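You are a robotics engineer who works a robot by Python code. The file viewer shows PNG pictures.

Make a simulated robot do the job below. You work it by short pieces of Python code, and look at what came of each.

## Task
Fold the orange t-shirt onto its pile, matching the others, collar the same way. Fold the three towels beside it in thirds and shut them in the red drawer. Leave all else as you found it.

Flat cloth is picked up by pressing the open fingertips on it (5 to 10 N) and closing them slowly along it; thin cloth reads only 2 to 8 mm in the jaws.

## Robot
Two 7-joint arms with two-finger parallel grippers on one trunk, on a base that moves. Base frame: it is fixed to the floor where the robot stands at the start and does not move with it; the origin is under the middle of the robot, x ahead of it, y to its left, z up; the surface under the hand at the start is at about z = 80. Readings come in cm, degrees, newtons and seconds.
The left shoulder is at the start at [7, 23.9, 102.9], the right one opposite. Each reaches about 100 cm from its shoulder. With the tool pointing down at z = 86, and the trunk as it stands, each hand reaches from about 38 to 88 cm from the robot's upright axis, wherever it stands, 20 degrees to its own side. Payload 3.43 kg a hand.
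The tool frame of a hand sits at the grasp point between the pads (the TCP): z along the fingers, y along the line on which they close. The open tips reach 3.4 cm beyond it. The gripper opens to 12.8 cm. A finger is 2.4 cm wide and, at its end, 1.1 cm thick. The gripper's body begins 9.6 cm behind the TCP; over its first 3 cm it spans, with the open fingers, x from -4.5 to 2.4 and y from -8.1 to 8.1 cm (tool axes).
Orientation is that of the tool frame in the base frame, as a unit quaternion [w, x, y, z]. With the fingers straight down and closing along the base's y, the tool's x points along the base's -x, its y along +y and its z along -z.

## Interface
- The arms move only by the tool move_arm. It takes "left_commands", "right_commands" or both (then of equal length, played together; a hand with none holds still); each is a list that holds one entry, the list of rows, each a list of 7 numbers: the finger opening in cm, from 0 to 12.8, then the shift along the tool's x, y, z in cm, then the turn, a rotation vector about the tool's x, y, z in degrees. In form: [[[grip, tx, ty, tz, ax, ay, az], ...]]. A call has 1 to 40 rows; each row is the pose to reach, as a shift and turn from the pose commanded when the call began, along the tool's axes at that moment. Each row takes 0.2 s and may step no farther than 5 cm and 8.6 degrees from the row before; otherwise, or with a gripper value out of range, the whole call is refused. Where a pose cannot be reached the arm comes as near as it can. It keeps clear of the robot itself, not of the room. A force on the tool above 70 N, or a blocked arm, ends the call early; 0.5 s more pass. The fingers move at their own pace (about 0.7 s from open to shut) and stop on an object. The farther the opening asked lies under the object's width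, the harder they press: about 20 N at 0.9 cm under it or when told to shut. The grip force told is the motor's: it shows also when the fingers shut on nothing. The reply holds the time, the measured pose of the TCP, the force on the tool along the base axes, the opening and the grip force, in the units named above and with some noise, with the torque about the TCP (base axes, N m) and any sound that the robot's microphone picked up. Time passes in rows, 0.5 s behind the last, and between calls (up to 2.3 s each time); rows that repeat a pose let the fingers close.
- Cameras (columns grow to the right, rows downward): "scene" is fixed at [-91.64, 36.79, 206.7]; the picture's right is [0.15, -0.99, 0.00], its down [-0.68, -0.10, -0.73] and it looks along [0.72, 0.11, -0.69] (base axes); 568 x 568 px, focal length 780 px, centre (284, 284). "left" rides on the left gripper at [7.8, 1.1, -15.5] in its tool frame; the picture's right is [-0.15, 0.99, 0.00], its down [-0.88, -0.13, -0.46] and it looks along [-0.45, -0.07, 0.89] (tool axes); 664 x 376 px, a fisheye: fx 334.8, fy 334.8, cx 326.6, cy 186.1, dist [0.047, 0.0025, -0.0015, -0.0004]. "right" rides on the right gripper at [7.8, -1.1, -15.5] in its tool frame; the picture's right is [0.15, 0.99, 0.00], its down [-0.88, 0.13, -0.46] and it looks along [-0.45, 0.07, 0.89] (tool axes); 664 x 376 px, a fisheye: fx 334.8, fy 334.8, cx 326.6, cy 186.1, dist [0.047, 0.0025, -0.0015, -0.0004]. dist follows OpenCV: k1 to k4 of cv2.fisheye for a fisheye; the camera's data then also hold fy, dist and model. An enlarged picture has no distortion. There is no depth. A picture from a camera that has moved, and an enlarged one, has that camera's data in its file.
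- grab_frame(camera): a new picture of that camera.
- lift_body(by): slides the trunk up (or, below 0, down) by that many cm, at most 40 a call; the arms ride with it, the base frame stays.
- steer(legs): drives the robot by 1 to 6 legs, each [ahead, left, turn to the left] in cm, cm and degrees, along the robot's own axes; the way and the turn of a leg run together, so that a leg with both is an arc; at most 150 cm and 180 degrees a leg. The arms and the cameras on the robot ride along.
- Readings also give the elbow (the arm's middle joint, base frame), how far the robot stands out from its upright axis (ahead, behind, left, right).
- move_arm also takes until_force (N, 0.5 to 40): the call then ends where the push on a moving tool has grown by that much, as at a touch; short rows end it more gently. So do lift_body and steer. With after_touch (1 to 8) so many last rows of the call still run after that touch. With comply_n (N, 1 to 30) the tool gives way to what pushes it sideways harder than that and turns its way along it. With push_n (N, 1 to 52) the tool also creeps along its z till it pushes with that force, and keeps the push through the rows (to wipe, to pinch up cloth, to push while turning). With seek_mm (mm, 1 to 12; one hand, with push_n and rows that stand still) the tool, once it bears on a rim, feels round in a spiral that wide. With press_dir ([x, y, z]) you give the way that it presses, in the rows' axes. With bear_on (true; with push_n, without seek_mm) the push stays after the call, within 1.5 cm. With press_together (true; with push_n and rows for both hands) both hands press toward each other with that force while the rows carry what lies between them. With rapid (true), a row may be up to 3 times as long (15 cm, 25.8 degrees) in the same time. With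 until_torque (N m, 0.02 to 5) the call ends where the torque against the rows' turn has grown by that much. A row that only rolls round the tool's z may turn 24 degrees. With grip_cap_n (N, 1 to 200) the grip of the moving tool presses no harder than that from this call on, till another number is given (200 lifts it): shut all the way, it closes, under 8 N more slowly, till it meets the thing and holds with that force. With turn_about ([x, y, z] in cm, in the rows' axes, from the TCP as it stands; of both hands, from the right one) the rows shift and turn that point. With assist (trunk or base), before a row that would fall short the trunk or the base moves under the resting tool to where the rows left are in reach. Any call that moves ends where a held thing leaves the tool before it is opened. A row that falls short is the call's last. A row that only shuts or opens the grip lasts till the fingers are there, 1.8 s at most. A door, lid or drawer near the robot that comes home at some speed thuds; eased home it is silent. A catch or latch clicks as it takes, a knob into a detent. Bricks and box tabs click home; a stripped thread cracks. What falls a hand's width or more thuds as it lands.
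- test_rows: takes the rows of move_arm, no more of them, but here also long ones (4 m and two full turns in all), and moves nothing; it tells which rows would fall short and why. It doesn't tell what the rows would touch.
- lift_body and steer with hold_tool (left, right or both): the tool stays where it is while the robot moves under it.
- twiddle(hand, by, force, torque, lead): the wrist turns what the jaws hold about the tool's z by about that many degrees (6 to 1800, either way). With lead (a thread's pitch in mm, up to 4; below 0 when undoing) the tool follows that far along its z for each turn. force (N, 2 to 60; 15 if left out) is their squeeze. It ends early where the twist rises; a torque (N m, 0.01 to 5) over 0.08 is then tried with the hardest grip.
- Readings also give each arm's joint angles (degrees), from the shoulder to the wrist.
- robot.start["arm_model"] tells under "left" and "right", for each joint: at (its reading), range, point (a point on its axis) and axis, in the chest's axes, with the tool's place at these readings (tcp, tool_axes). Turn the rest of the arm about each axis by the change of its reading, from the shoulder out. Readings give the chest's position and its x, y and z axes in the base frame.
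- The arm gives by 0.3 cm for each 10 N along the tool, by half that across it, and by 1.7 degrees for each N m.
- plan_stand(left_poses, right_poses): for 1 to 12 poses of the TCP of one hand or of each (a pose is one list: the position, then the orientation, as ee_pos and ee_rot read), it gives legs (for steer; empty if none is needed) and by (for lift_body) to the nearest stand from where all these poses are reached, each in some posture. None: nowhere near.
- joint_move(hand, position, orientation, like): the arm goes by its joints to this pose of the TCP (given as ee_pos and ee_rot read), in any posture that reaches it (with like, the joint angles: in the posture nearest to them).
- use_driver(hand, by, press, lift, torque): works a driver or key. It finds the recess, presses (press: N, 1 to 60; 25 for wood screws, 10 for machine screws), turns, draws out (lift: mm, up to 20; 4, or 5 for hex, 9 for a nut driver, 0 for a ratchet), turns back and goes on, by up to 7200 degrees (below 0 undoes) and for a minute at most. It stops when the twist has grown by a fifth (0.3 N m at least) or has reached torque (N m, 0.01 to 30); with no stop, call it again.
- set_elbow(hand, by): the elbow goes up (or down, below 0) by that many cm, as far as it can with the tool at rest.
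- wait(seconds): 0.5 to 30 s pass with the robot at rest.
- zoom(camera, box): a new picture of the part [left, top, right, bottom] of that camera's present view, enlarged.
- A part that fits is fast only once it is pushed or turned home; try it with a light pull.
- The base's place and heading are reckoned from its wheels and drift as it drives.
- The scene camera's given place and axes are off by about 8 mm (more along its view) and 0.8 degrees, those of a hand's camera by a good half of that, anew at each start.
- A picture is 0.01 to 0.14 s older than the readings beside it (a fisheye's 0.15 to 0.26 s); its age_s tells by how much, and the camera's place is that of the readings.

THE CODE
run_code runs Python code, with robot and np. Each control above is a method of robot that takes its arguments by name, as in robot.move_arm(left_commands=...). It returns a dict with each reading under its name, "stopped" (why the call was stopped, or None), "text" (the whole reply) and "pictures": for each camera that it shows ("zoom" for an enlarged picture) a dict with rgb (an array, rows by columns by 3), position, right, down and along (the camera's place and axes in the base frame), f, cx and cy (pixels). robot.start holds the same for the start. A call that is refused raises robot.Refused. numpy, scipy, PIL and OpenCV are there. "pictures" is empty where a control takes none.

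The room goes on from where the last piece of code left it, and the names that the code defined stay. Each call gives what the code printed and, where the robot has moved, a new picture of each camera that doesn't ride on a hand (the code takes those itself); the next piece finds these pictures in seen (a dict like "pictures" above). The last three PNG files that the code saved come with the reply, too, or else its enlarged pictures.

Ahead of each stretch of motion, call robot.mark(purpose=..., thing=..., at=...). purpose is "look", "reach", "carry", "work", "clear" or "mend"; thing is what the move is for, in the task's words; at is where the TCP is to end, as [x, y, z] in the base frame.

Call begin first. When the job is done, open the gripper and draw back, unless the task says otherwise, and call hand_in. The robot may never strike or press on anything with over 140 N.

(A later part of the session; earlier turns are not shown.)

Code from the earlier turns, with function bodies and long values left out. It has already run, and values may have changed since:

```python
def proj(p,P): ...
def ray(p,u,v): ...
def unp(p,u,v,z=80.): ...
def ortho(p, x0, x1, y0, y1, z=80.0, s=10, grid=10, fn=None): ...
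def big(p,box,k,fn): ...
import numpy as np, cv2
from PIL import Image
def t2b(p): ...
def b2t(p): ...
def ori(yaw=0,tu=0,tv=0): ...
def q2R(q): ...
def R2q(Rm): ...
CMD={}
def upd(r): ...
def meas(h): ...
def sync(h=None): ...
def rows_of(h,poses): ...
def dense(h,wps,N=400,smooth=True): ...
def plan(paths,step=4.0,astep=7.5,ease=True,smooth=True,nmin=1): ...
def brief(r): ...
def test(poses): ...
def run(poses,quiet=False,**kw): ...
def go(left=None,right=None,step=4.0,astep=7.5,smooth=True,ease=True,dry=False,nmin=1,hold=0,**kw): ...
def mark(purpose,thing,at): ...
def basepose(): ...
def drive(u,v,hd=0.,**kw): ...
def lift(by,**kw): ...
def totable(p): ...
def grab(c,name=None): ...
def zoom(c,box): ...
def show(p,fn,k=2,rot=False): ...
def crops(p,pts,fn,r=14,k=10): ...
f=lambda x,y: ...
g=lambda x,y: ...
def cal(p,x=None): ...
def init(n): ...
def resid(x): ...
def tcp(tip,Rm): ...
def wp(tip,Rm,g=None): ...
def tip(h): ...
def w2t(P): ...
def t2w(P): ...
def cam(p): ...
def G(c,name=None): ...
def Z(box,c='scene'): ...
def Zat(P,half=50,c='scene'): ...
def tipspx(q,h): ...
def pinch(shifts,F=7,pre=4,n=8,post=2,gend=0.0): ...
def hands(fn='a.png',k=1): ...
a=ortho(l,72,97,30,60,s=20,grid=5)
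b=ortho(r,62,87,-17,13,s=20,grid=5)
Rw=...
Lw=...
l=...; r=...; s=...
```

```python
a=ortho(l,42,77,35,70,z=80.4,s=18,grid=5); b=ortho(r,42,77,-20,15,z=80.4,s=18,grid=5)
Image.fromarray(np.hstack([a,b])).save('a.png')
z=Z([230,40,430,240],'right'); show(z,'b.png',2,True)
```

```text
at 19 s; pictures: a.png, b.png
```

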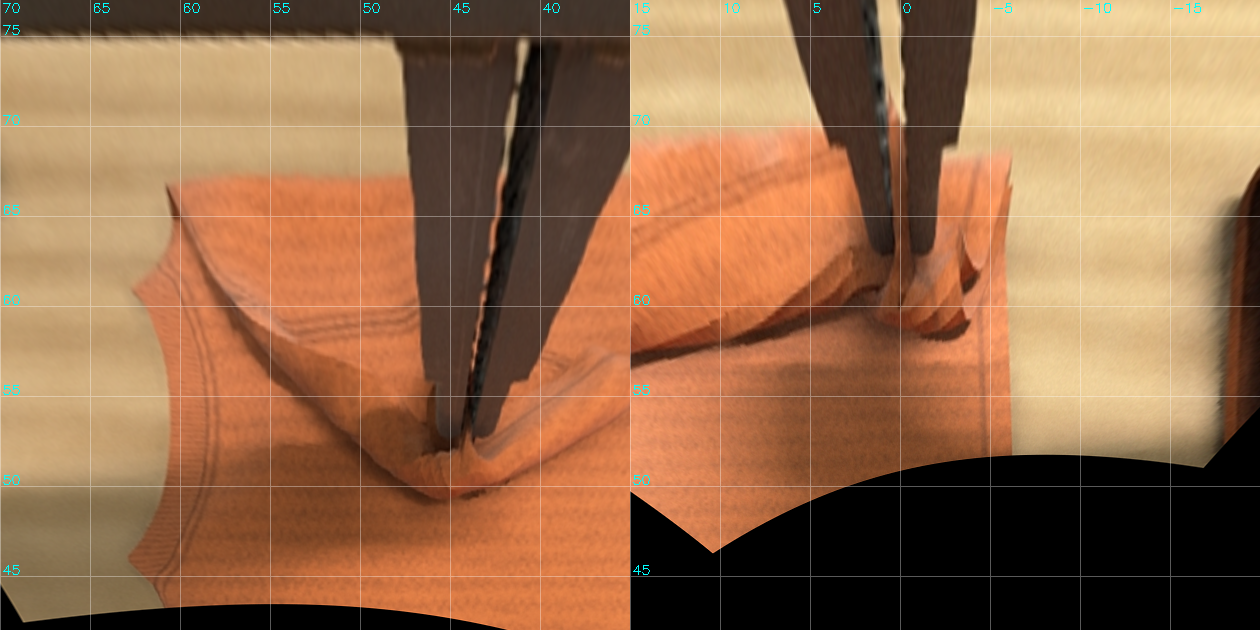

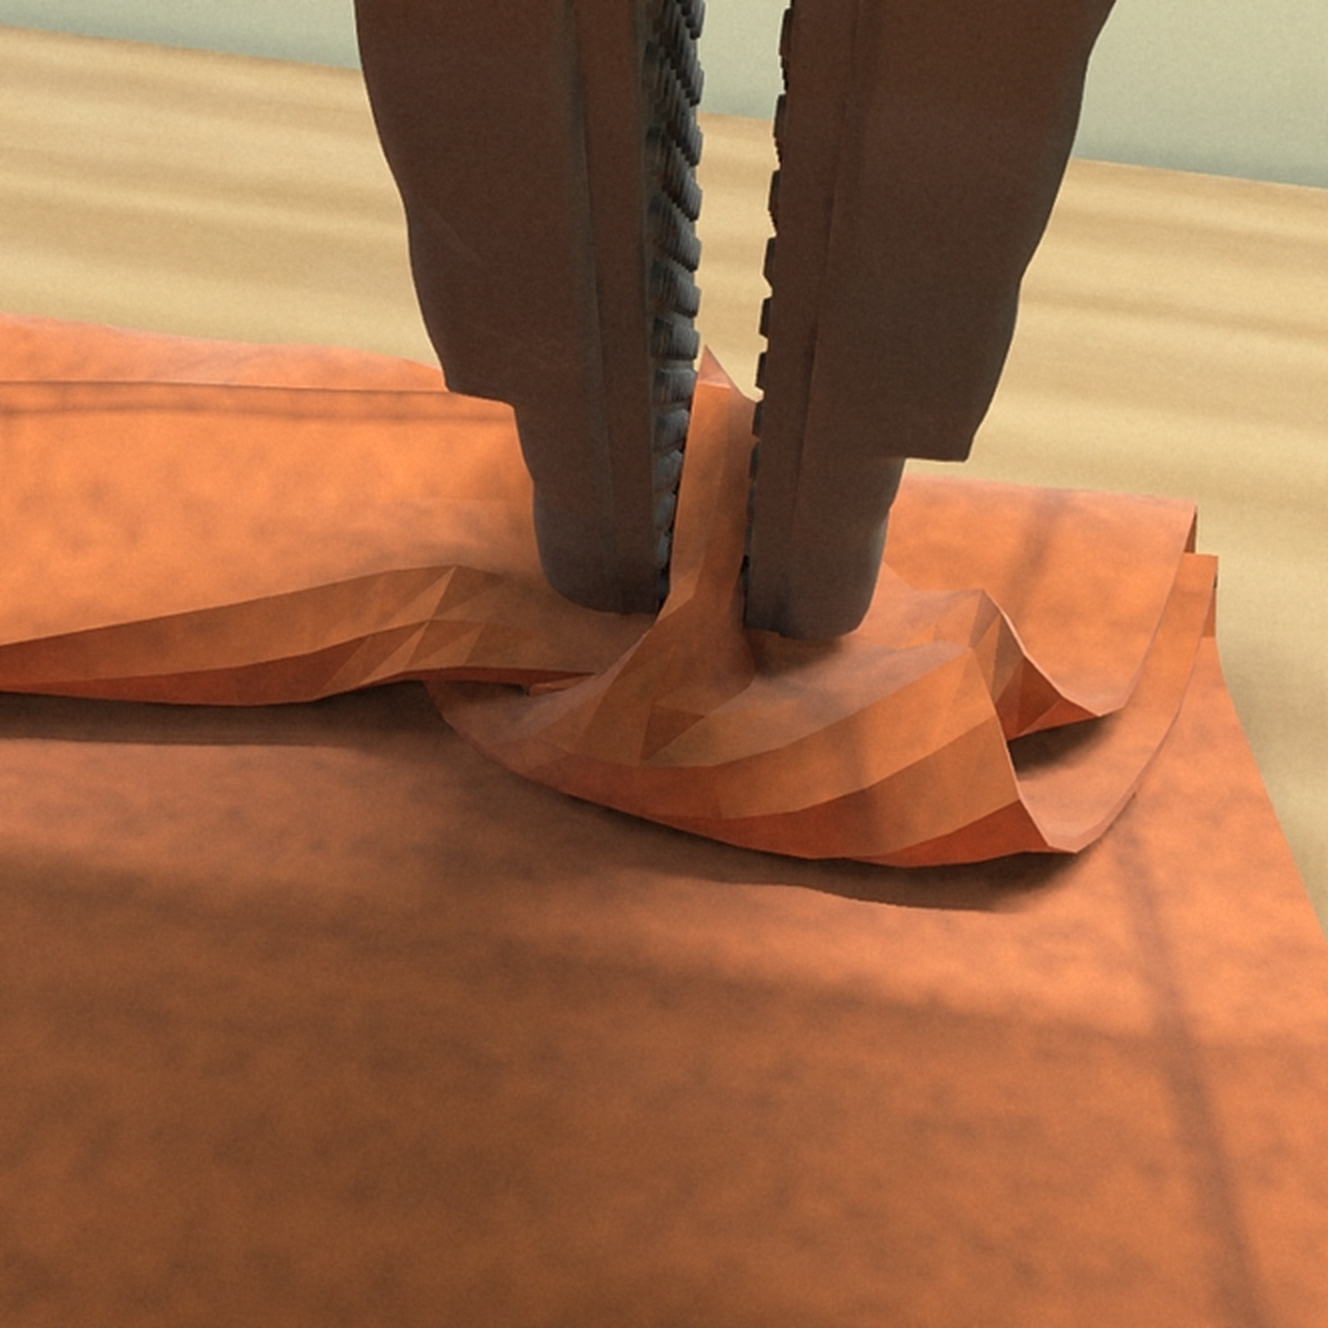

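```python
mark('clear','orange t-shirt',[50,46,96])
Rl=ori(0,25); Rr=ori(0,45)
ps={'left':[wp([u,44.3,z],Rl,g) for u,z,g in [(51.9,85,0),(52.2,86.6,0),(52.2,87,2.5),(52,87.5,5),(51.5,89,6),(51,92,6),(50.5,95,6),(50.5,96,6)]],
    'right':[wp([u,-0.3,z],Rr,g) for u,z,g in [(61.2,84.3,0),(61.6,85.3,0),(61.6,85.5,2.5),(61.3,86,5),(60.5,87.5,6),(59.5,90.5,6),(59,93.5,6),(59,94.5,6)]]}
for i,(tl,tr) in zip((4,5,6,7),((22,41),(17,35),(12,28),(10,25))):
    for h,t in(('left',tl),('right',tr)):
        p,Rm,g=ps[h][i]; ps[h][i]=wp(p+3.4*Rm[:,2],ori(0,t),g)
run(ps)
l,r=hands()
s=Z([180,150,540,510]); ortho(s,10,95,-25,75,s=12,grid=5,fn='b.png')
```

```text
left: p[50.  44.3 99.2] z[ 0.16  0.   -0.99] F[-0.1  0.3 -0.8] w5.98 gf0.1 elb[ 29.  74. 125.] q[ 138   48 -117  122  112  -80   66]
right: p[57.6 -0.3 97.3] z[ 0.42  0.01 -0.91] F[-0.7 -0.1 -0.2] w6.03 gf0.0 elb[ 34. -31. 124.] q[ 130   43 -114  123   92  -72   77]
t=21.1 stopped=None base=[-3.89, 19.29, 11.7] chestz=102.86 left joints allow a turn about the tool's z of: [240.0, -120.0] | right joints allow a turn about the tool's z of: [90.0, -240.0]
at 21 s; pictures: scene, a.png, b.png
```

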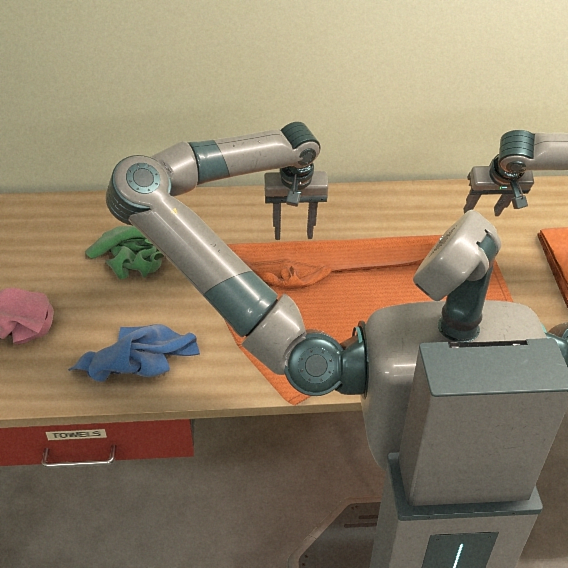

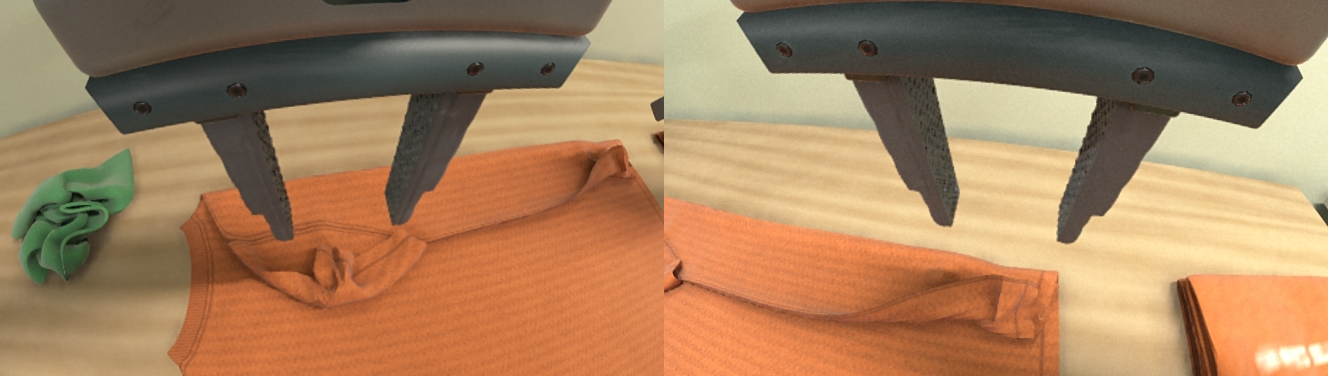

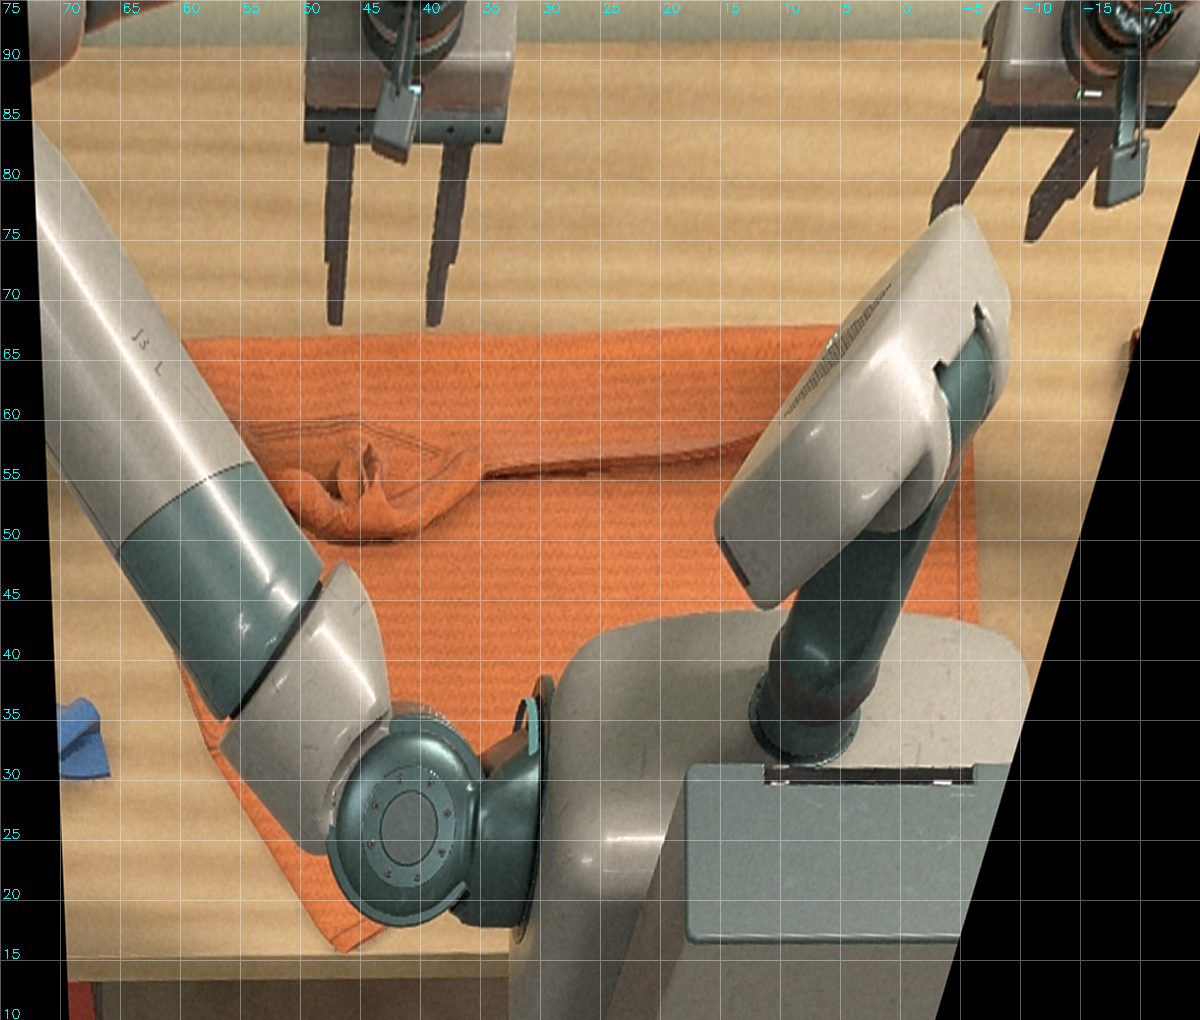

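```python
zl=Zat([54,45,81],70,'left'); zr=Zat([61,2,81],70,'right')
Image.fromarray(np.hstack([zl['rgb'][::-1,::-1],zr['rgb'][::-1,::-1]])).save('a.png')
zs=Zat([54,45,81],48); show(zs,'b.png',1.5)
a=ortho(l,42,77,30,65,z=80.6,s=18,grid=5); b=ortho(r,42,77,-15,20,z=80.6,s=18,grid=5)
Image.fromarray(np.hstack([a,b])).save('c.png')
```

```text
at 21 s; pictures: a.png, b.png, c.png
```

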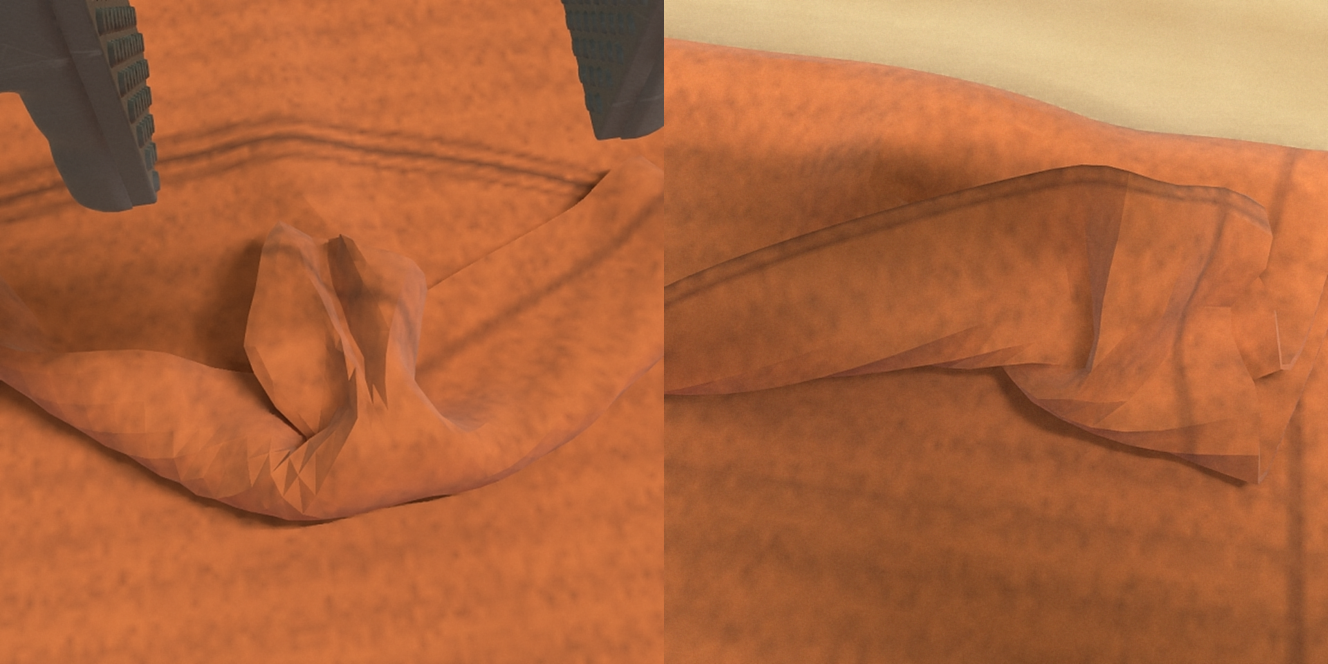

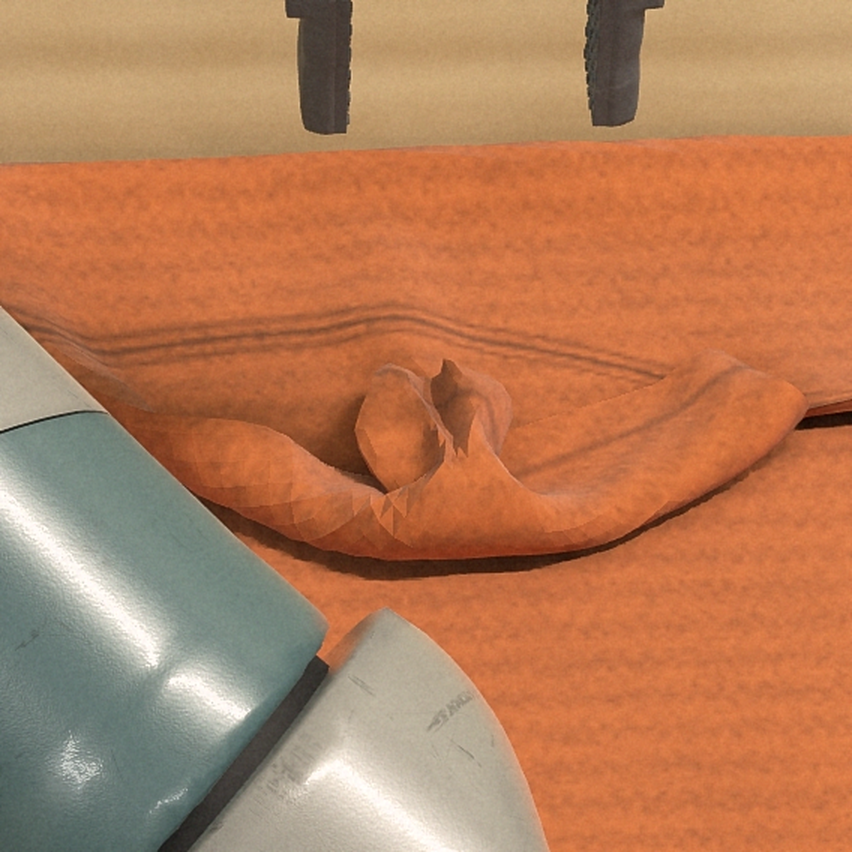

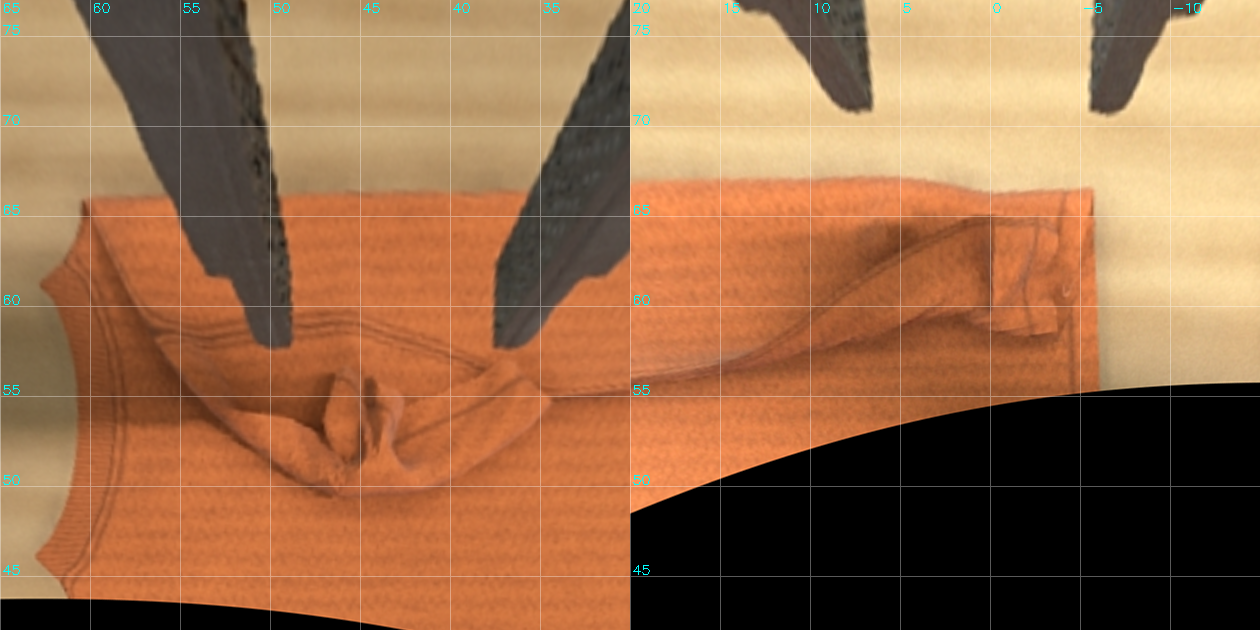

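```python
R0_=ori(0,-3)
mark('mend','orange t-shirt: stroke the curled sleeve and hem flat',[41,42,84.6])
Lw=[wp([58.5,42.3,86],R0_,6),wp([59.3,42,81.5],R0_,6)]
Rw=[wp([66,1.2,86],R0_,5),wp([66.9,1.3,81.7],R0_,5)]
Lw2=[wp([55,42,81.25],R0_,6),wp([48,42.3,81.15],R0_,6),wp([42.5,42.5,81.0],R0_,6),wp([40.5,42.5,88],R0_,6)]
Rw2=[wp([64,1.3,81.3],R0_,5),wp([59,1.3,81.15],R0_,5),wp([54.5,1.3,81.0],R0_,5),wp([52,1.3,88],R0_,5)]
r=go(left=Lw+Lw2,right=Rw+Rw2,dry=True)
if 'every row is in reach' in r['text']:
    a=plan({'left':Lw,'right':Rw},step=3.5)
    run(a,quiet=True)
    go(left=Lw2,right=Rw2,step=1.5)
    l,r=hands()
    a=ortho(l,37,72,30,65,z=80.6,s=18,grid=5); b=ortho(r,42,77,-15,20,z=80.6,s=18,grid=5)
    Image.fromarray(np.hstack([a,b])).save('c.png')
    zs=Zat([54,45,81],60); show(zs,'b.png',1.5)
```

```text
13 rows: every row is in reach
left: p[40.8 42.5 91.2] z[-0.06 -0.   -1.  ] F[-0.1  0.   0. ] w5.98 gf0.0 elb[ 31.  74. 122.] q[ 132   48 -119  134  116  -76   75]
right: p[52.2  1.3 91. ] z[-0.05  0.01 -1.  ] F[-0.1  0.  -0.8] w4.92 gf0.1 elb[ 38. -29. 121.] q[ 122   39 -114  114  115  -79   68]
t=28.0 stopped=None base=[-3.89, 19.29, 11.7] chestz=102.85 left joints allow a turn about the tool's z of: [260.0, -110.0] | right joints allow a turn about the tool's z of: [120.0, -240.0]
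at 28 s; pictures: scene, a.png, c.png, b.png
```

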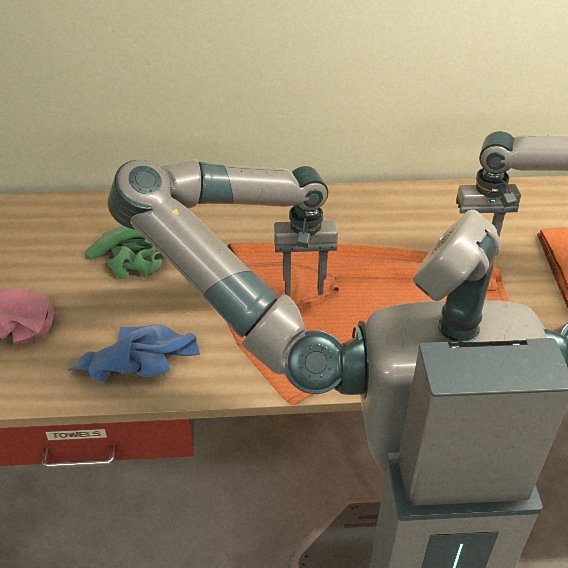

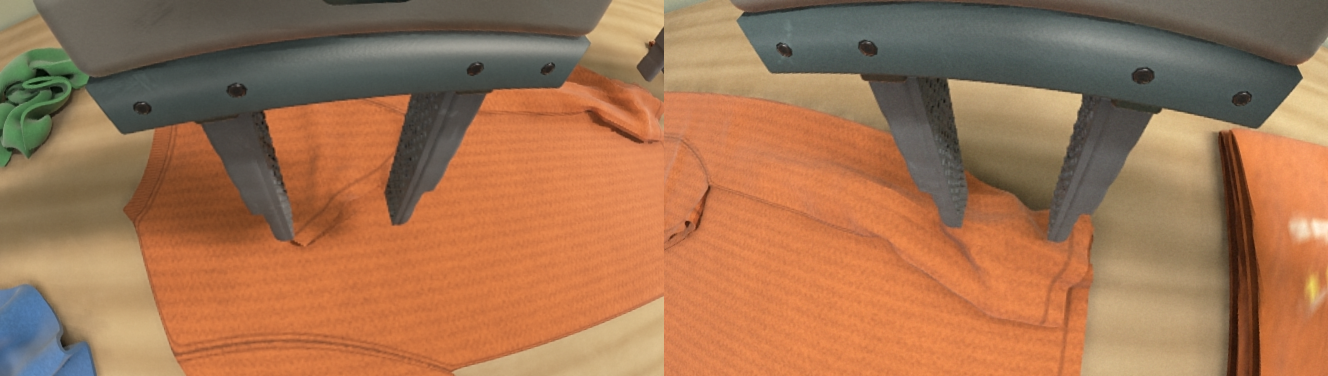

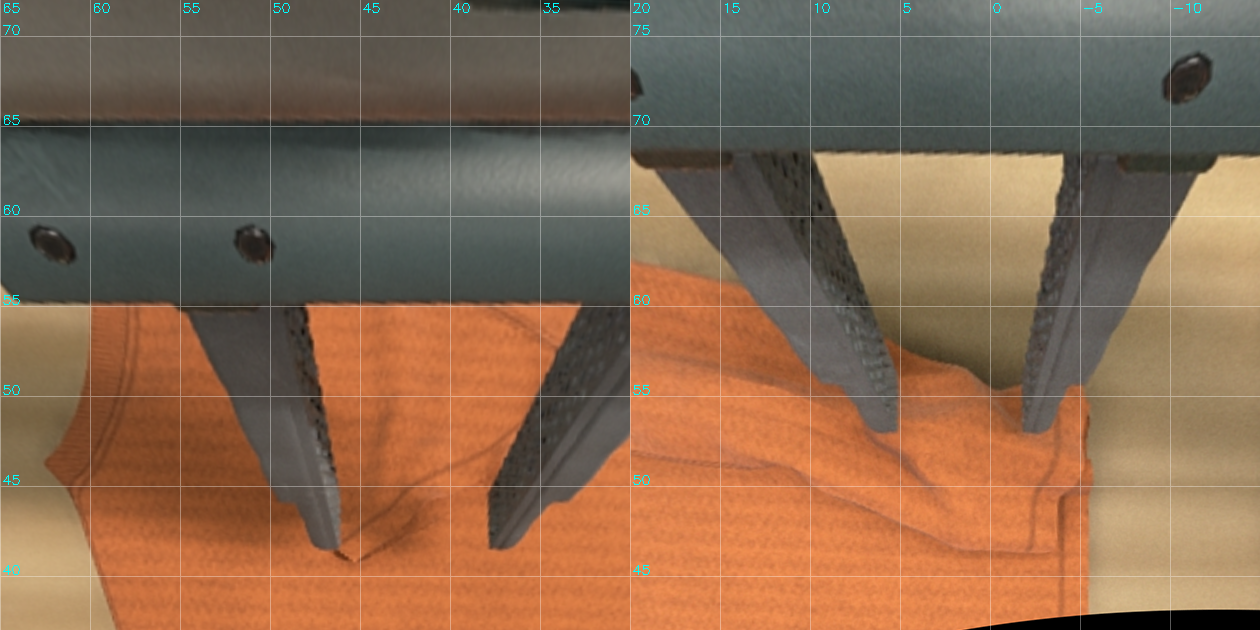

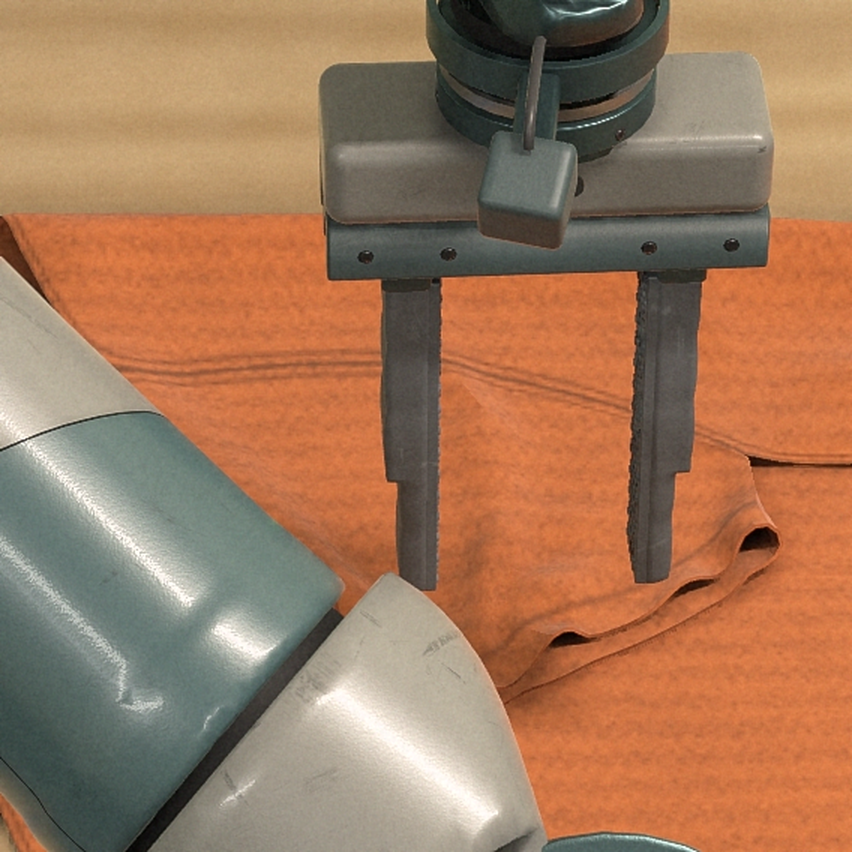

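```python
z=Z([200,10,460,270],'right'); show(z,'a.png',1.6,True)
z=Z([0,180,170,350],'left'); show(z,'b.png',1.6,True)
z=Z([330,200,530,400]); show(z,'c.png',2)
```

```text
at 28 s; pictures: a.png, b.png, c.png
```

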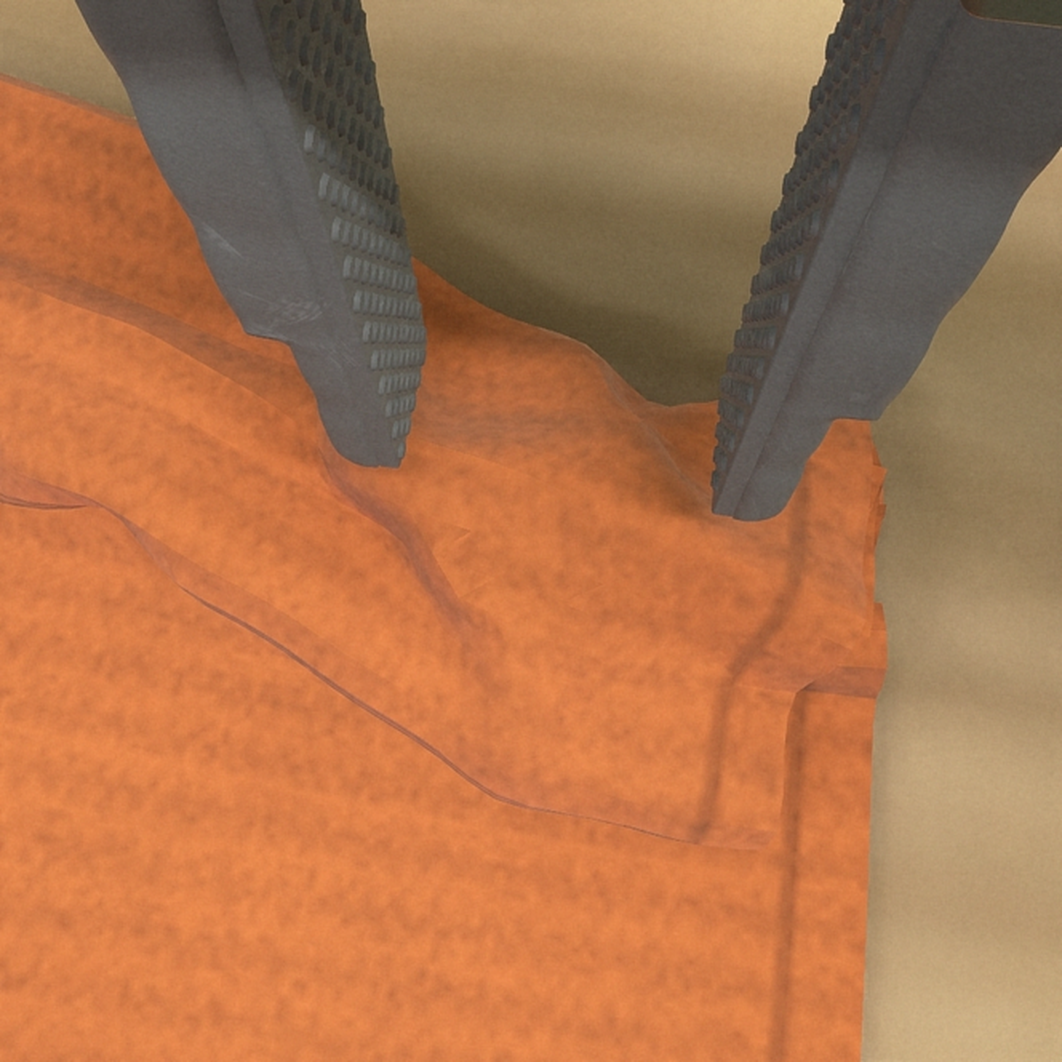

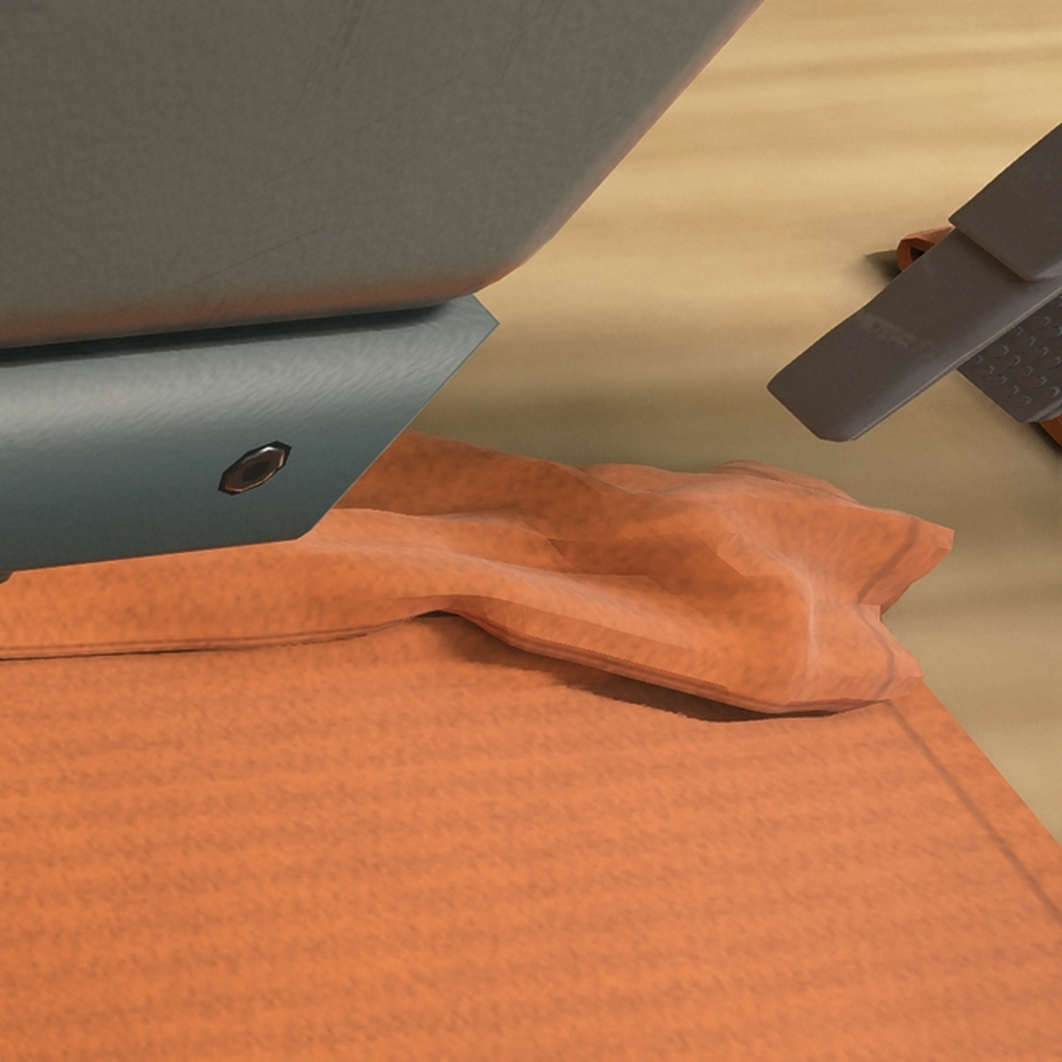

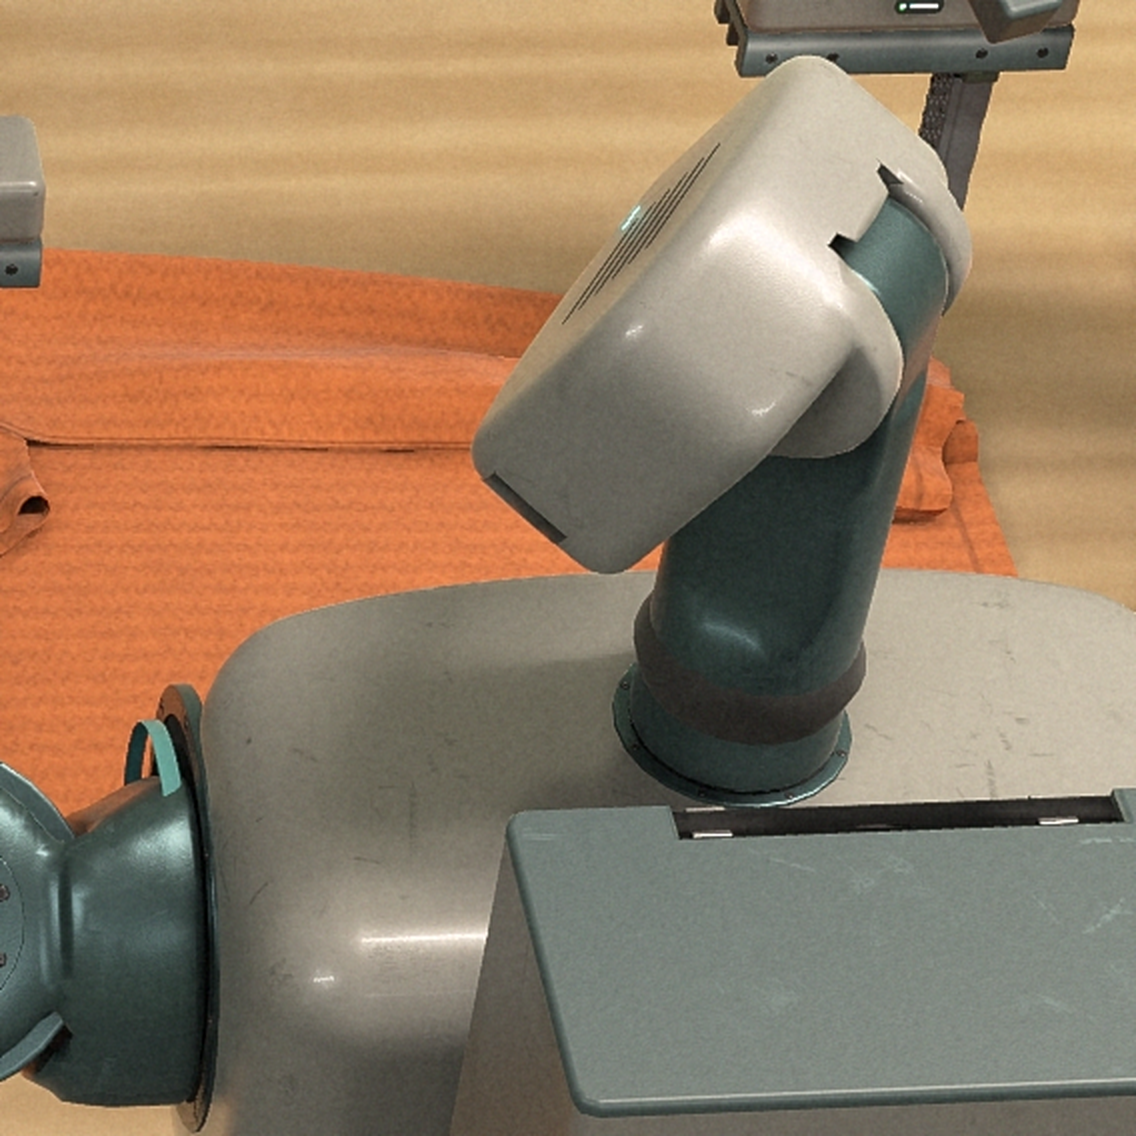

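```python
Rv=ori(0,0)
mark('mend','orange t-shirt: draw the fold at the hem back out',[65.5,-2,84])
go(right=[wp([57.3,-1.5,85],Rv,2.5),wp([55.3,-1.8,81.3],Rv,2.5)],step=2.5,quiet=True)
p,Rm=CMD['right']
ps={'right':[(p,Rm,2.5)]*3+[(p+np.array([d,0,0]),Rm,2.5) for d in (0.6,1.8,3,4.2,5.4,6.2)]}
run(ps,push_n=4)
print(tip('right'))
l,r=hands()
ortho(r,42,77,-15,20,z=80.6,s=22,grid=5,fn='c.png')
z=Z([0,180,170,350],'left'); show(z,'b.png',1.2,True)
```

```text
left: p[40.7 42.5 91.2] z[-0.06 -0.   -1.  ] F[-0.1 -0.2  0.2] w5.98 gf0.1 elb[ 31.  73. 123.] q[ 133   48 -120  134  117  -75   75]
right: p[61.5 -1.7 83.7] z[-0.01  0.01 -1.  ] F[-1.7 -0.7  4.4] w2.53 gf0.0 elb[ 41. -28. 115.] q[ 113   38 -116  101  106  -75   57]
t=32.0 stopped=None base=[-3.89, 19.29, 11.7] chestz=102.76 right joints allow a turn about the tool's z of: [120.0, -230.0]
[61.46667518 -1.67997695 80.34012237]
at 32 s; pictures: scene, a.png, c.png, b.png
```

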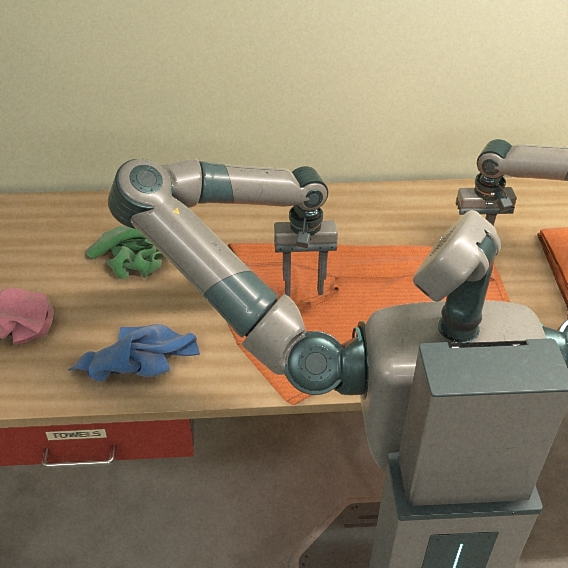

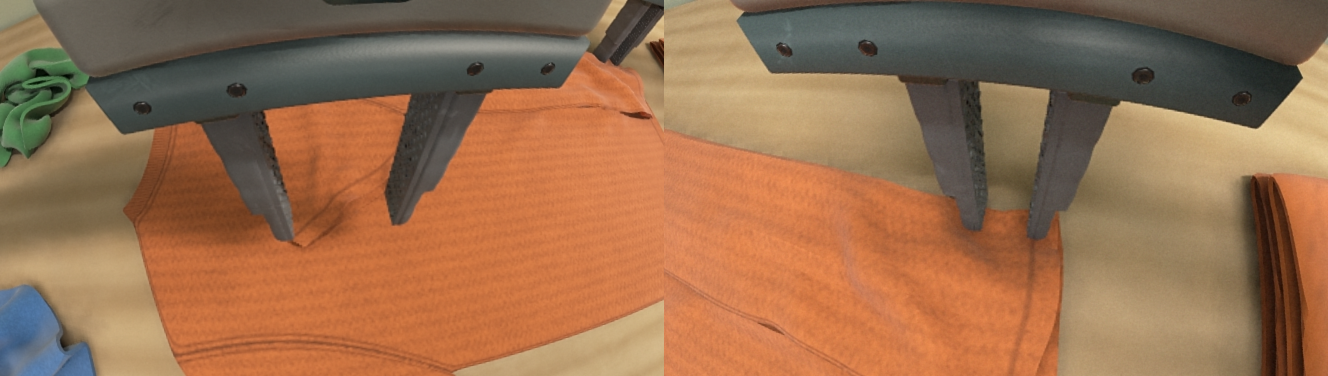

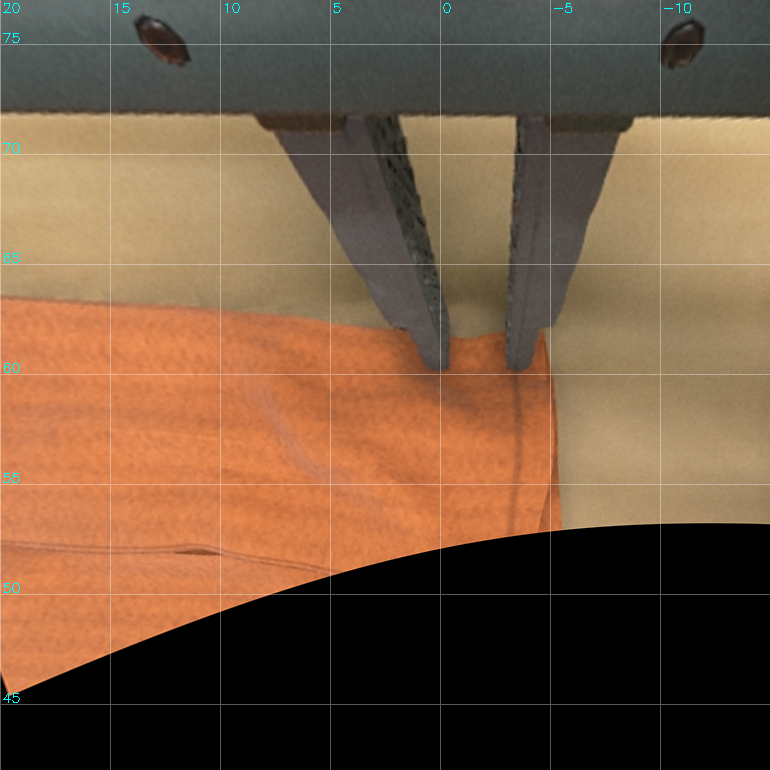

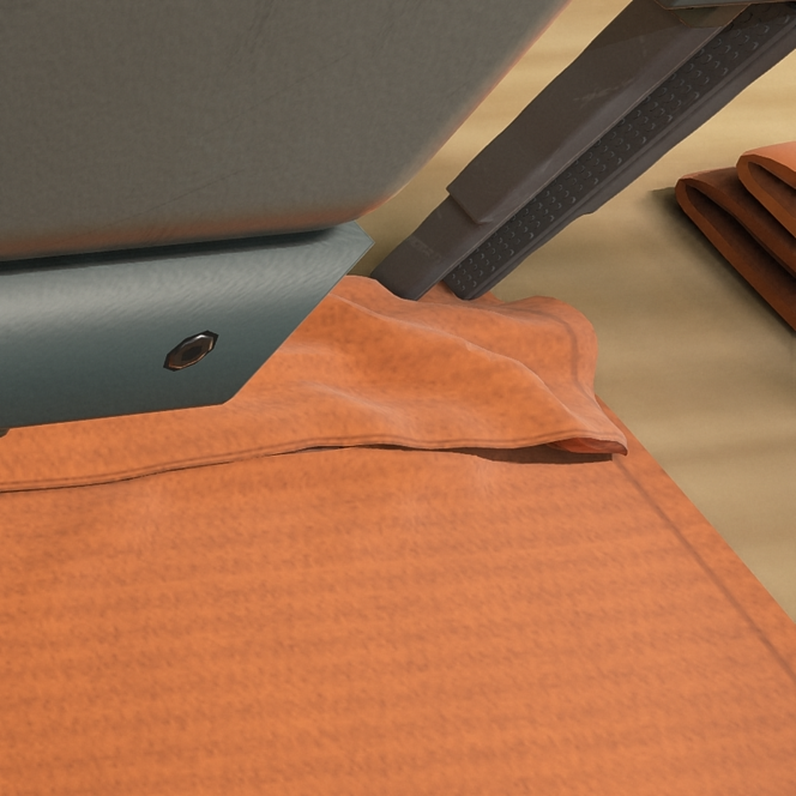

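```python
p,Rm=CMD['right']
ps={'right':[(p+np.array([d,-0.1*d,0]),Rm,2.5) for d in (0.6,1.6,2.6,3.6,4.3)]}
run(ps,push_n=4,quiet=True)
mark('clear','orange t-shirt',[58,-2,97])
go(right=[wp([65.6,-2,85],Rv,3),wp([58,-2,94],Rv,3)])
l,r=hands()
a=ortho(l,22,77,-10,65,z=80.3,s=10,grid=5); b=ortho(r,22,77,-22,38,z=80.6,s=10,grid=5)
Image.fromarray(np.hstack([a,b])).save('c.png')
s=Z([180,150,540,510]); ortho(s,10,95,-25,75,s=12,grid=5,fn='b.png')
```

```text
left: p[40.8 42.5 91.2] z[-0.06 -0.   -1.  ] F[-0.2 -0.1  0.1] w5.98 gf0.2 elb[ 31.  73. 123.] q[ 133   48 -120  134  116  -75   75]
right: p[58.  -2.  97.2] z[ 0. -0. -1.] F[ 0.8 -0.1 -0.2] w3.04 gf0.1 elb[ 37. -29. 121.] q[ 124   40 -110  103  115  -87   58]
t=35.6 stopped=None base=[-3.89, 19.29, 11.7] chestz=102.8 right joints allow a turn about the tool's z of: [130.0, -230.0]
at 36 s; pictures: scene, a.png, c.png, b.png
```

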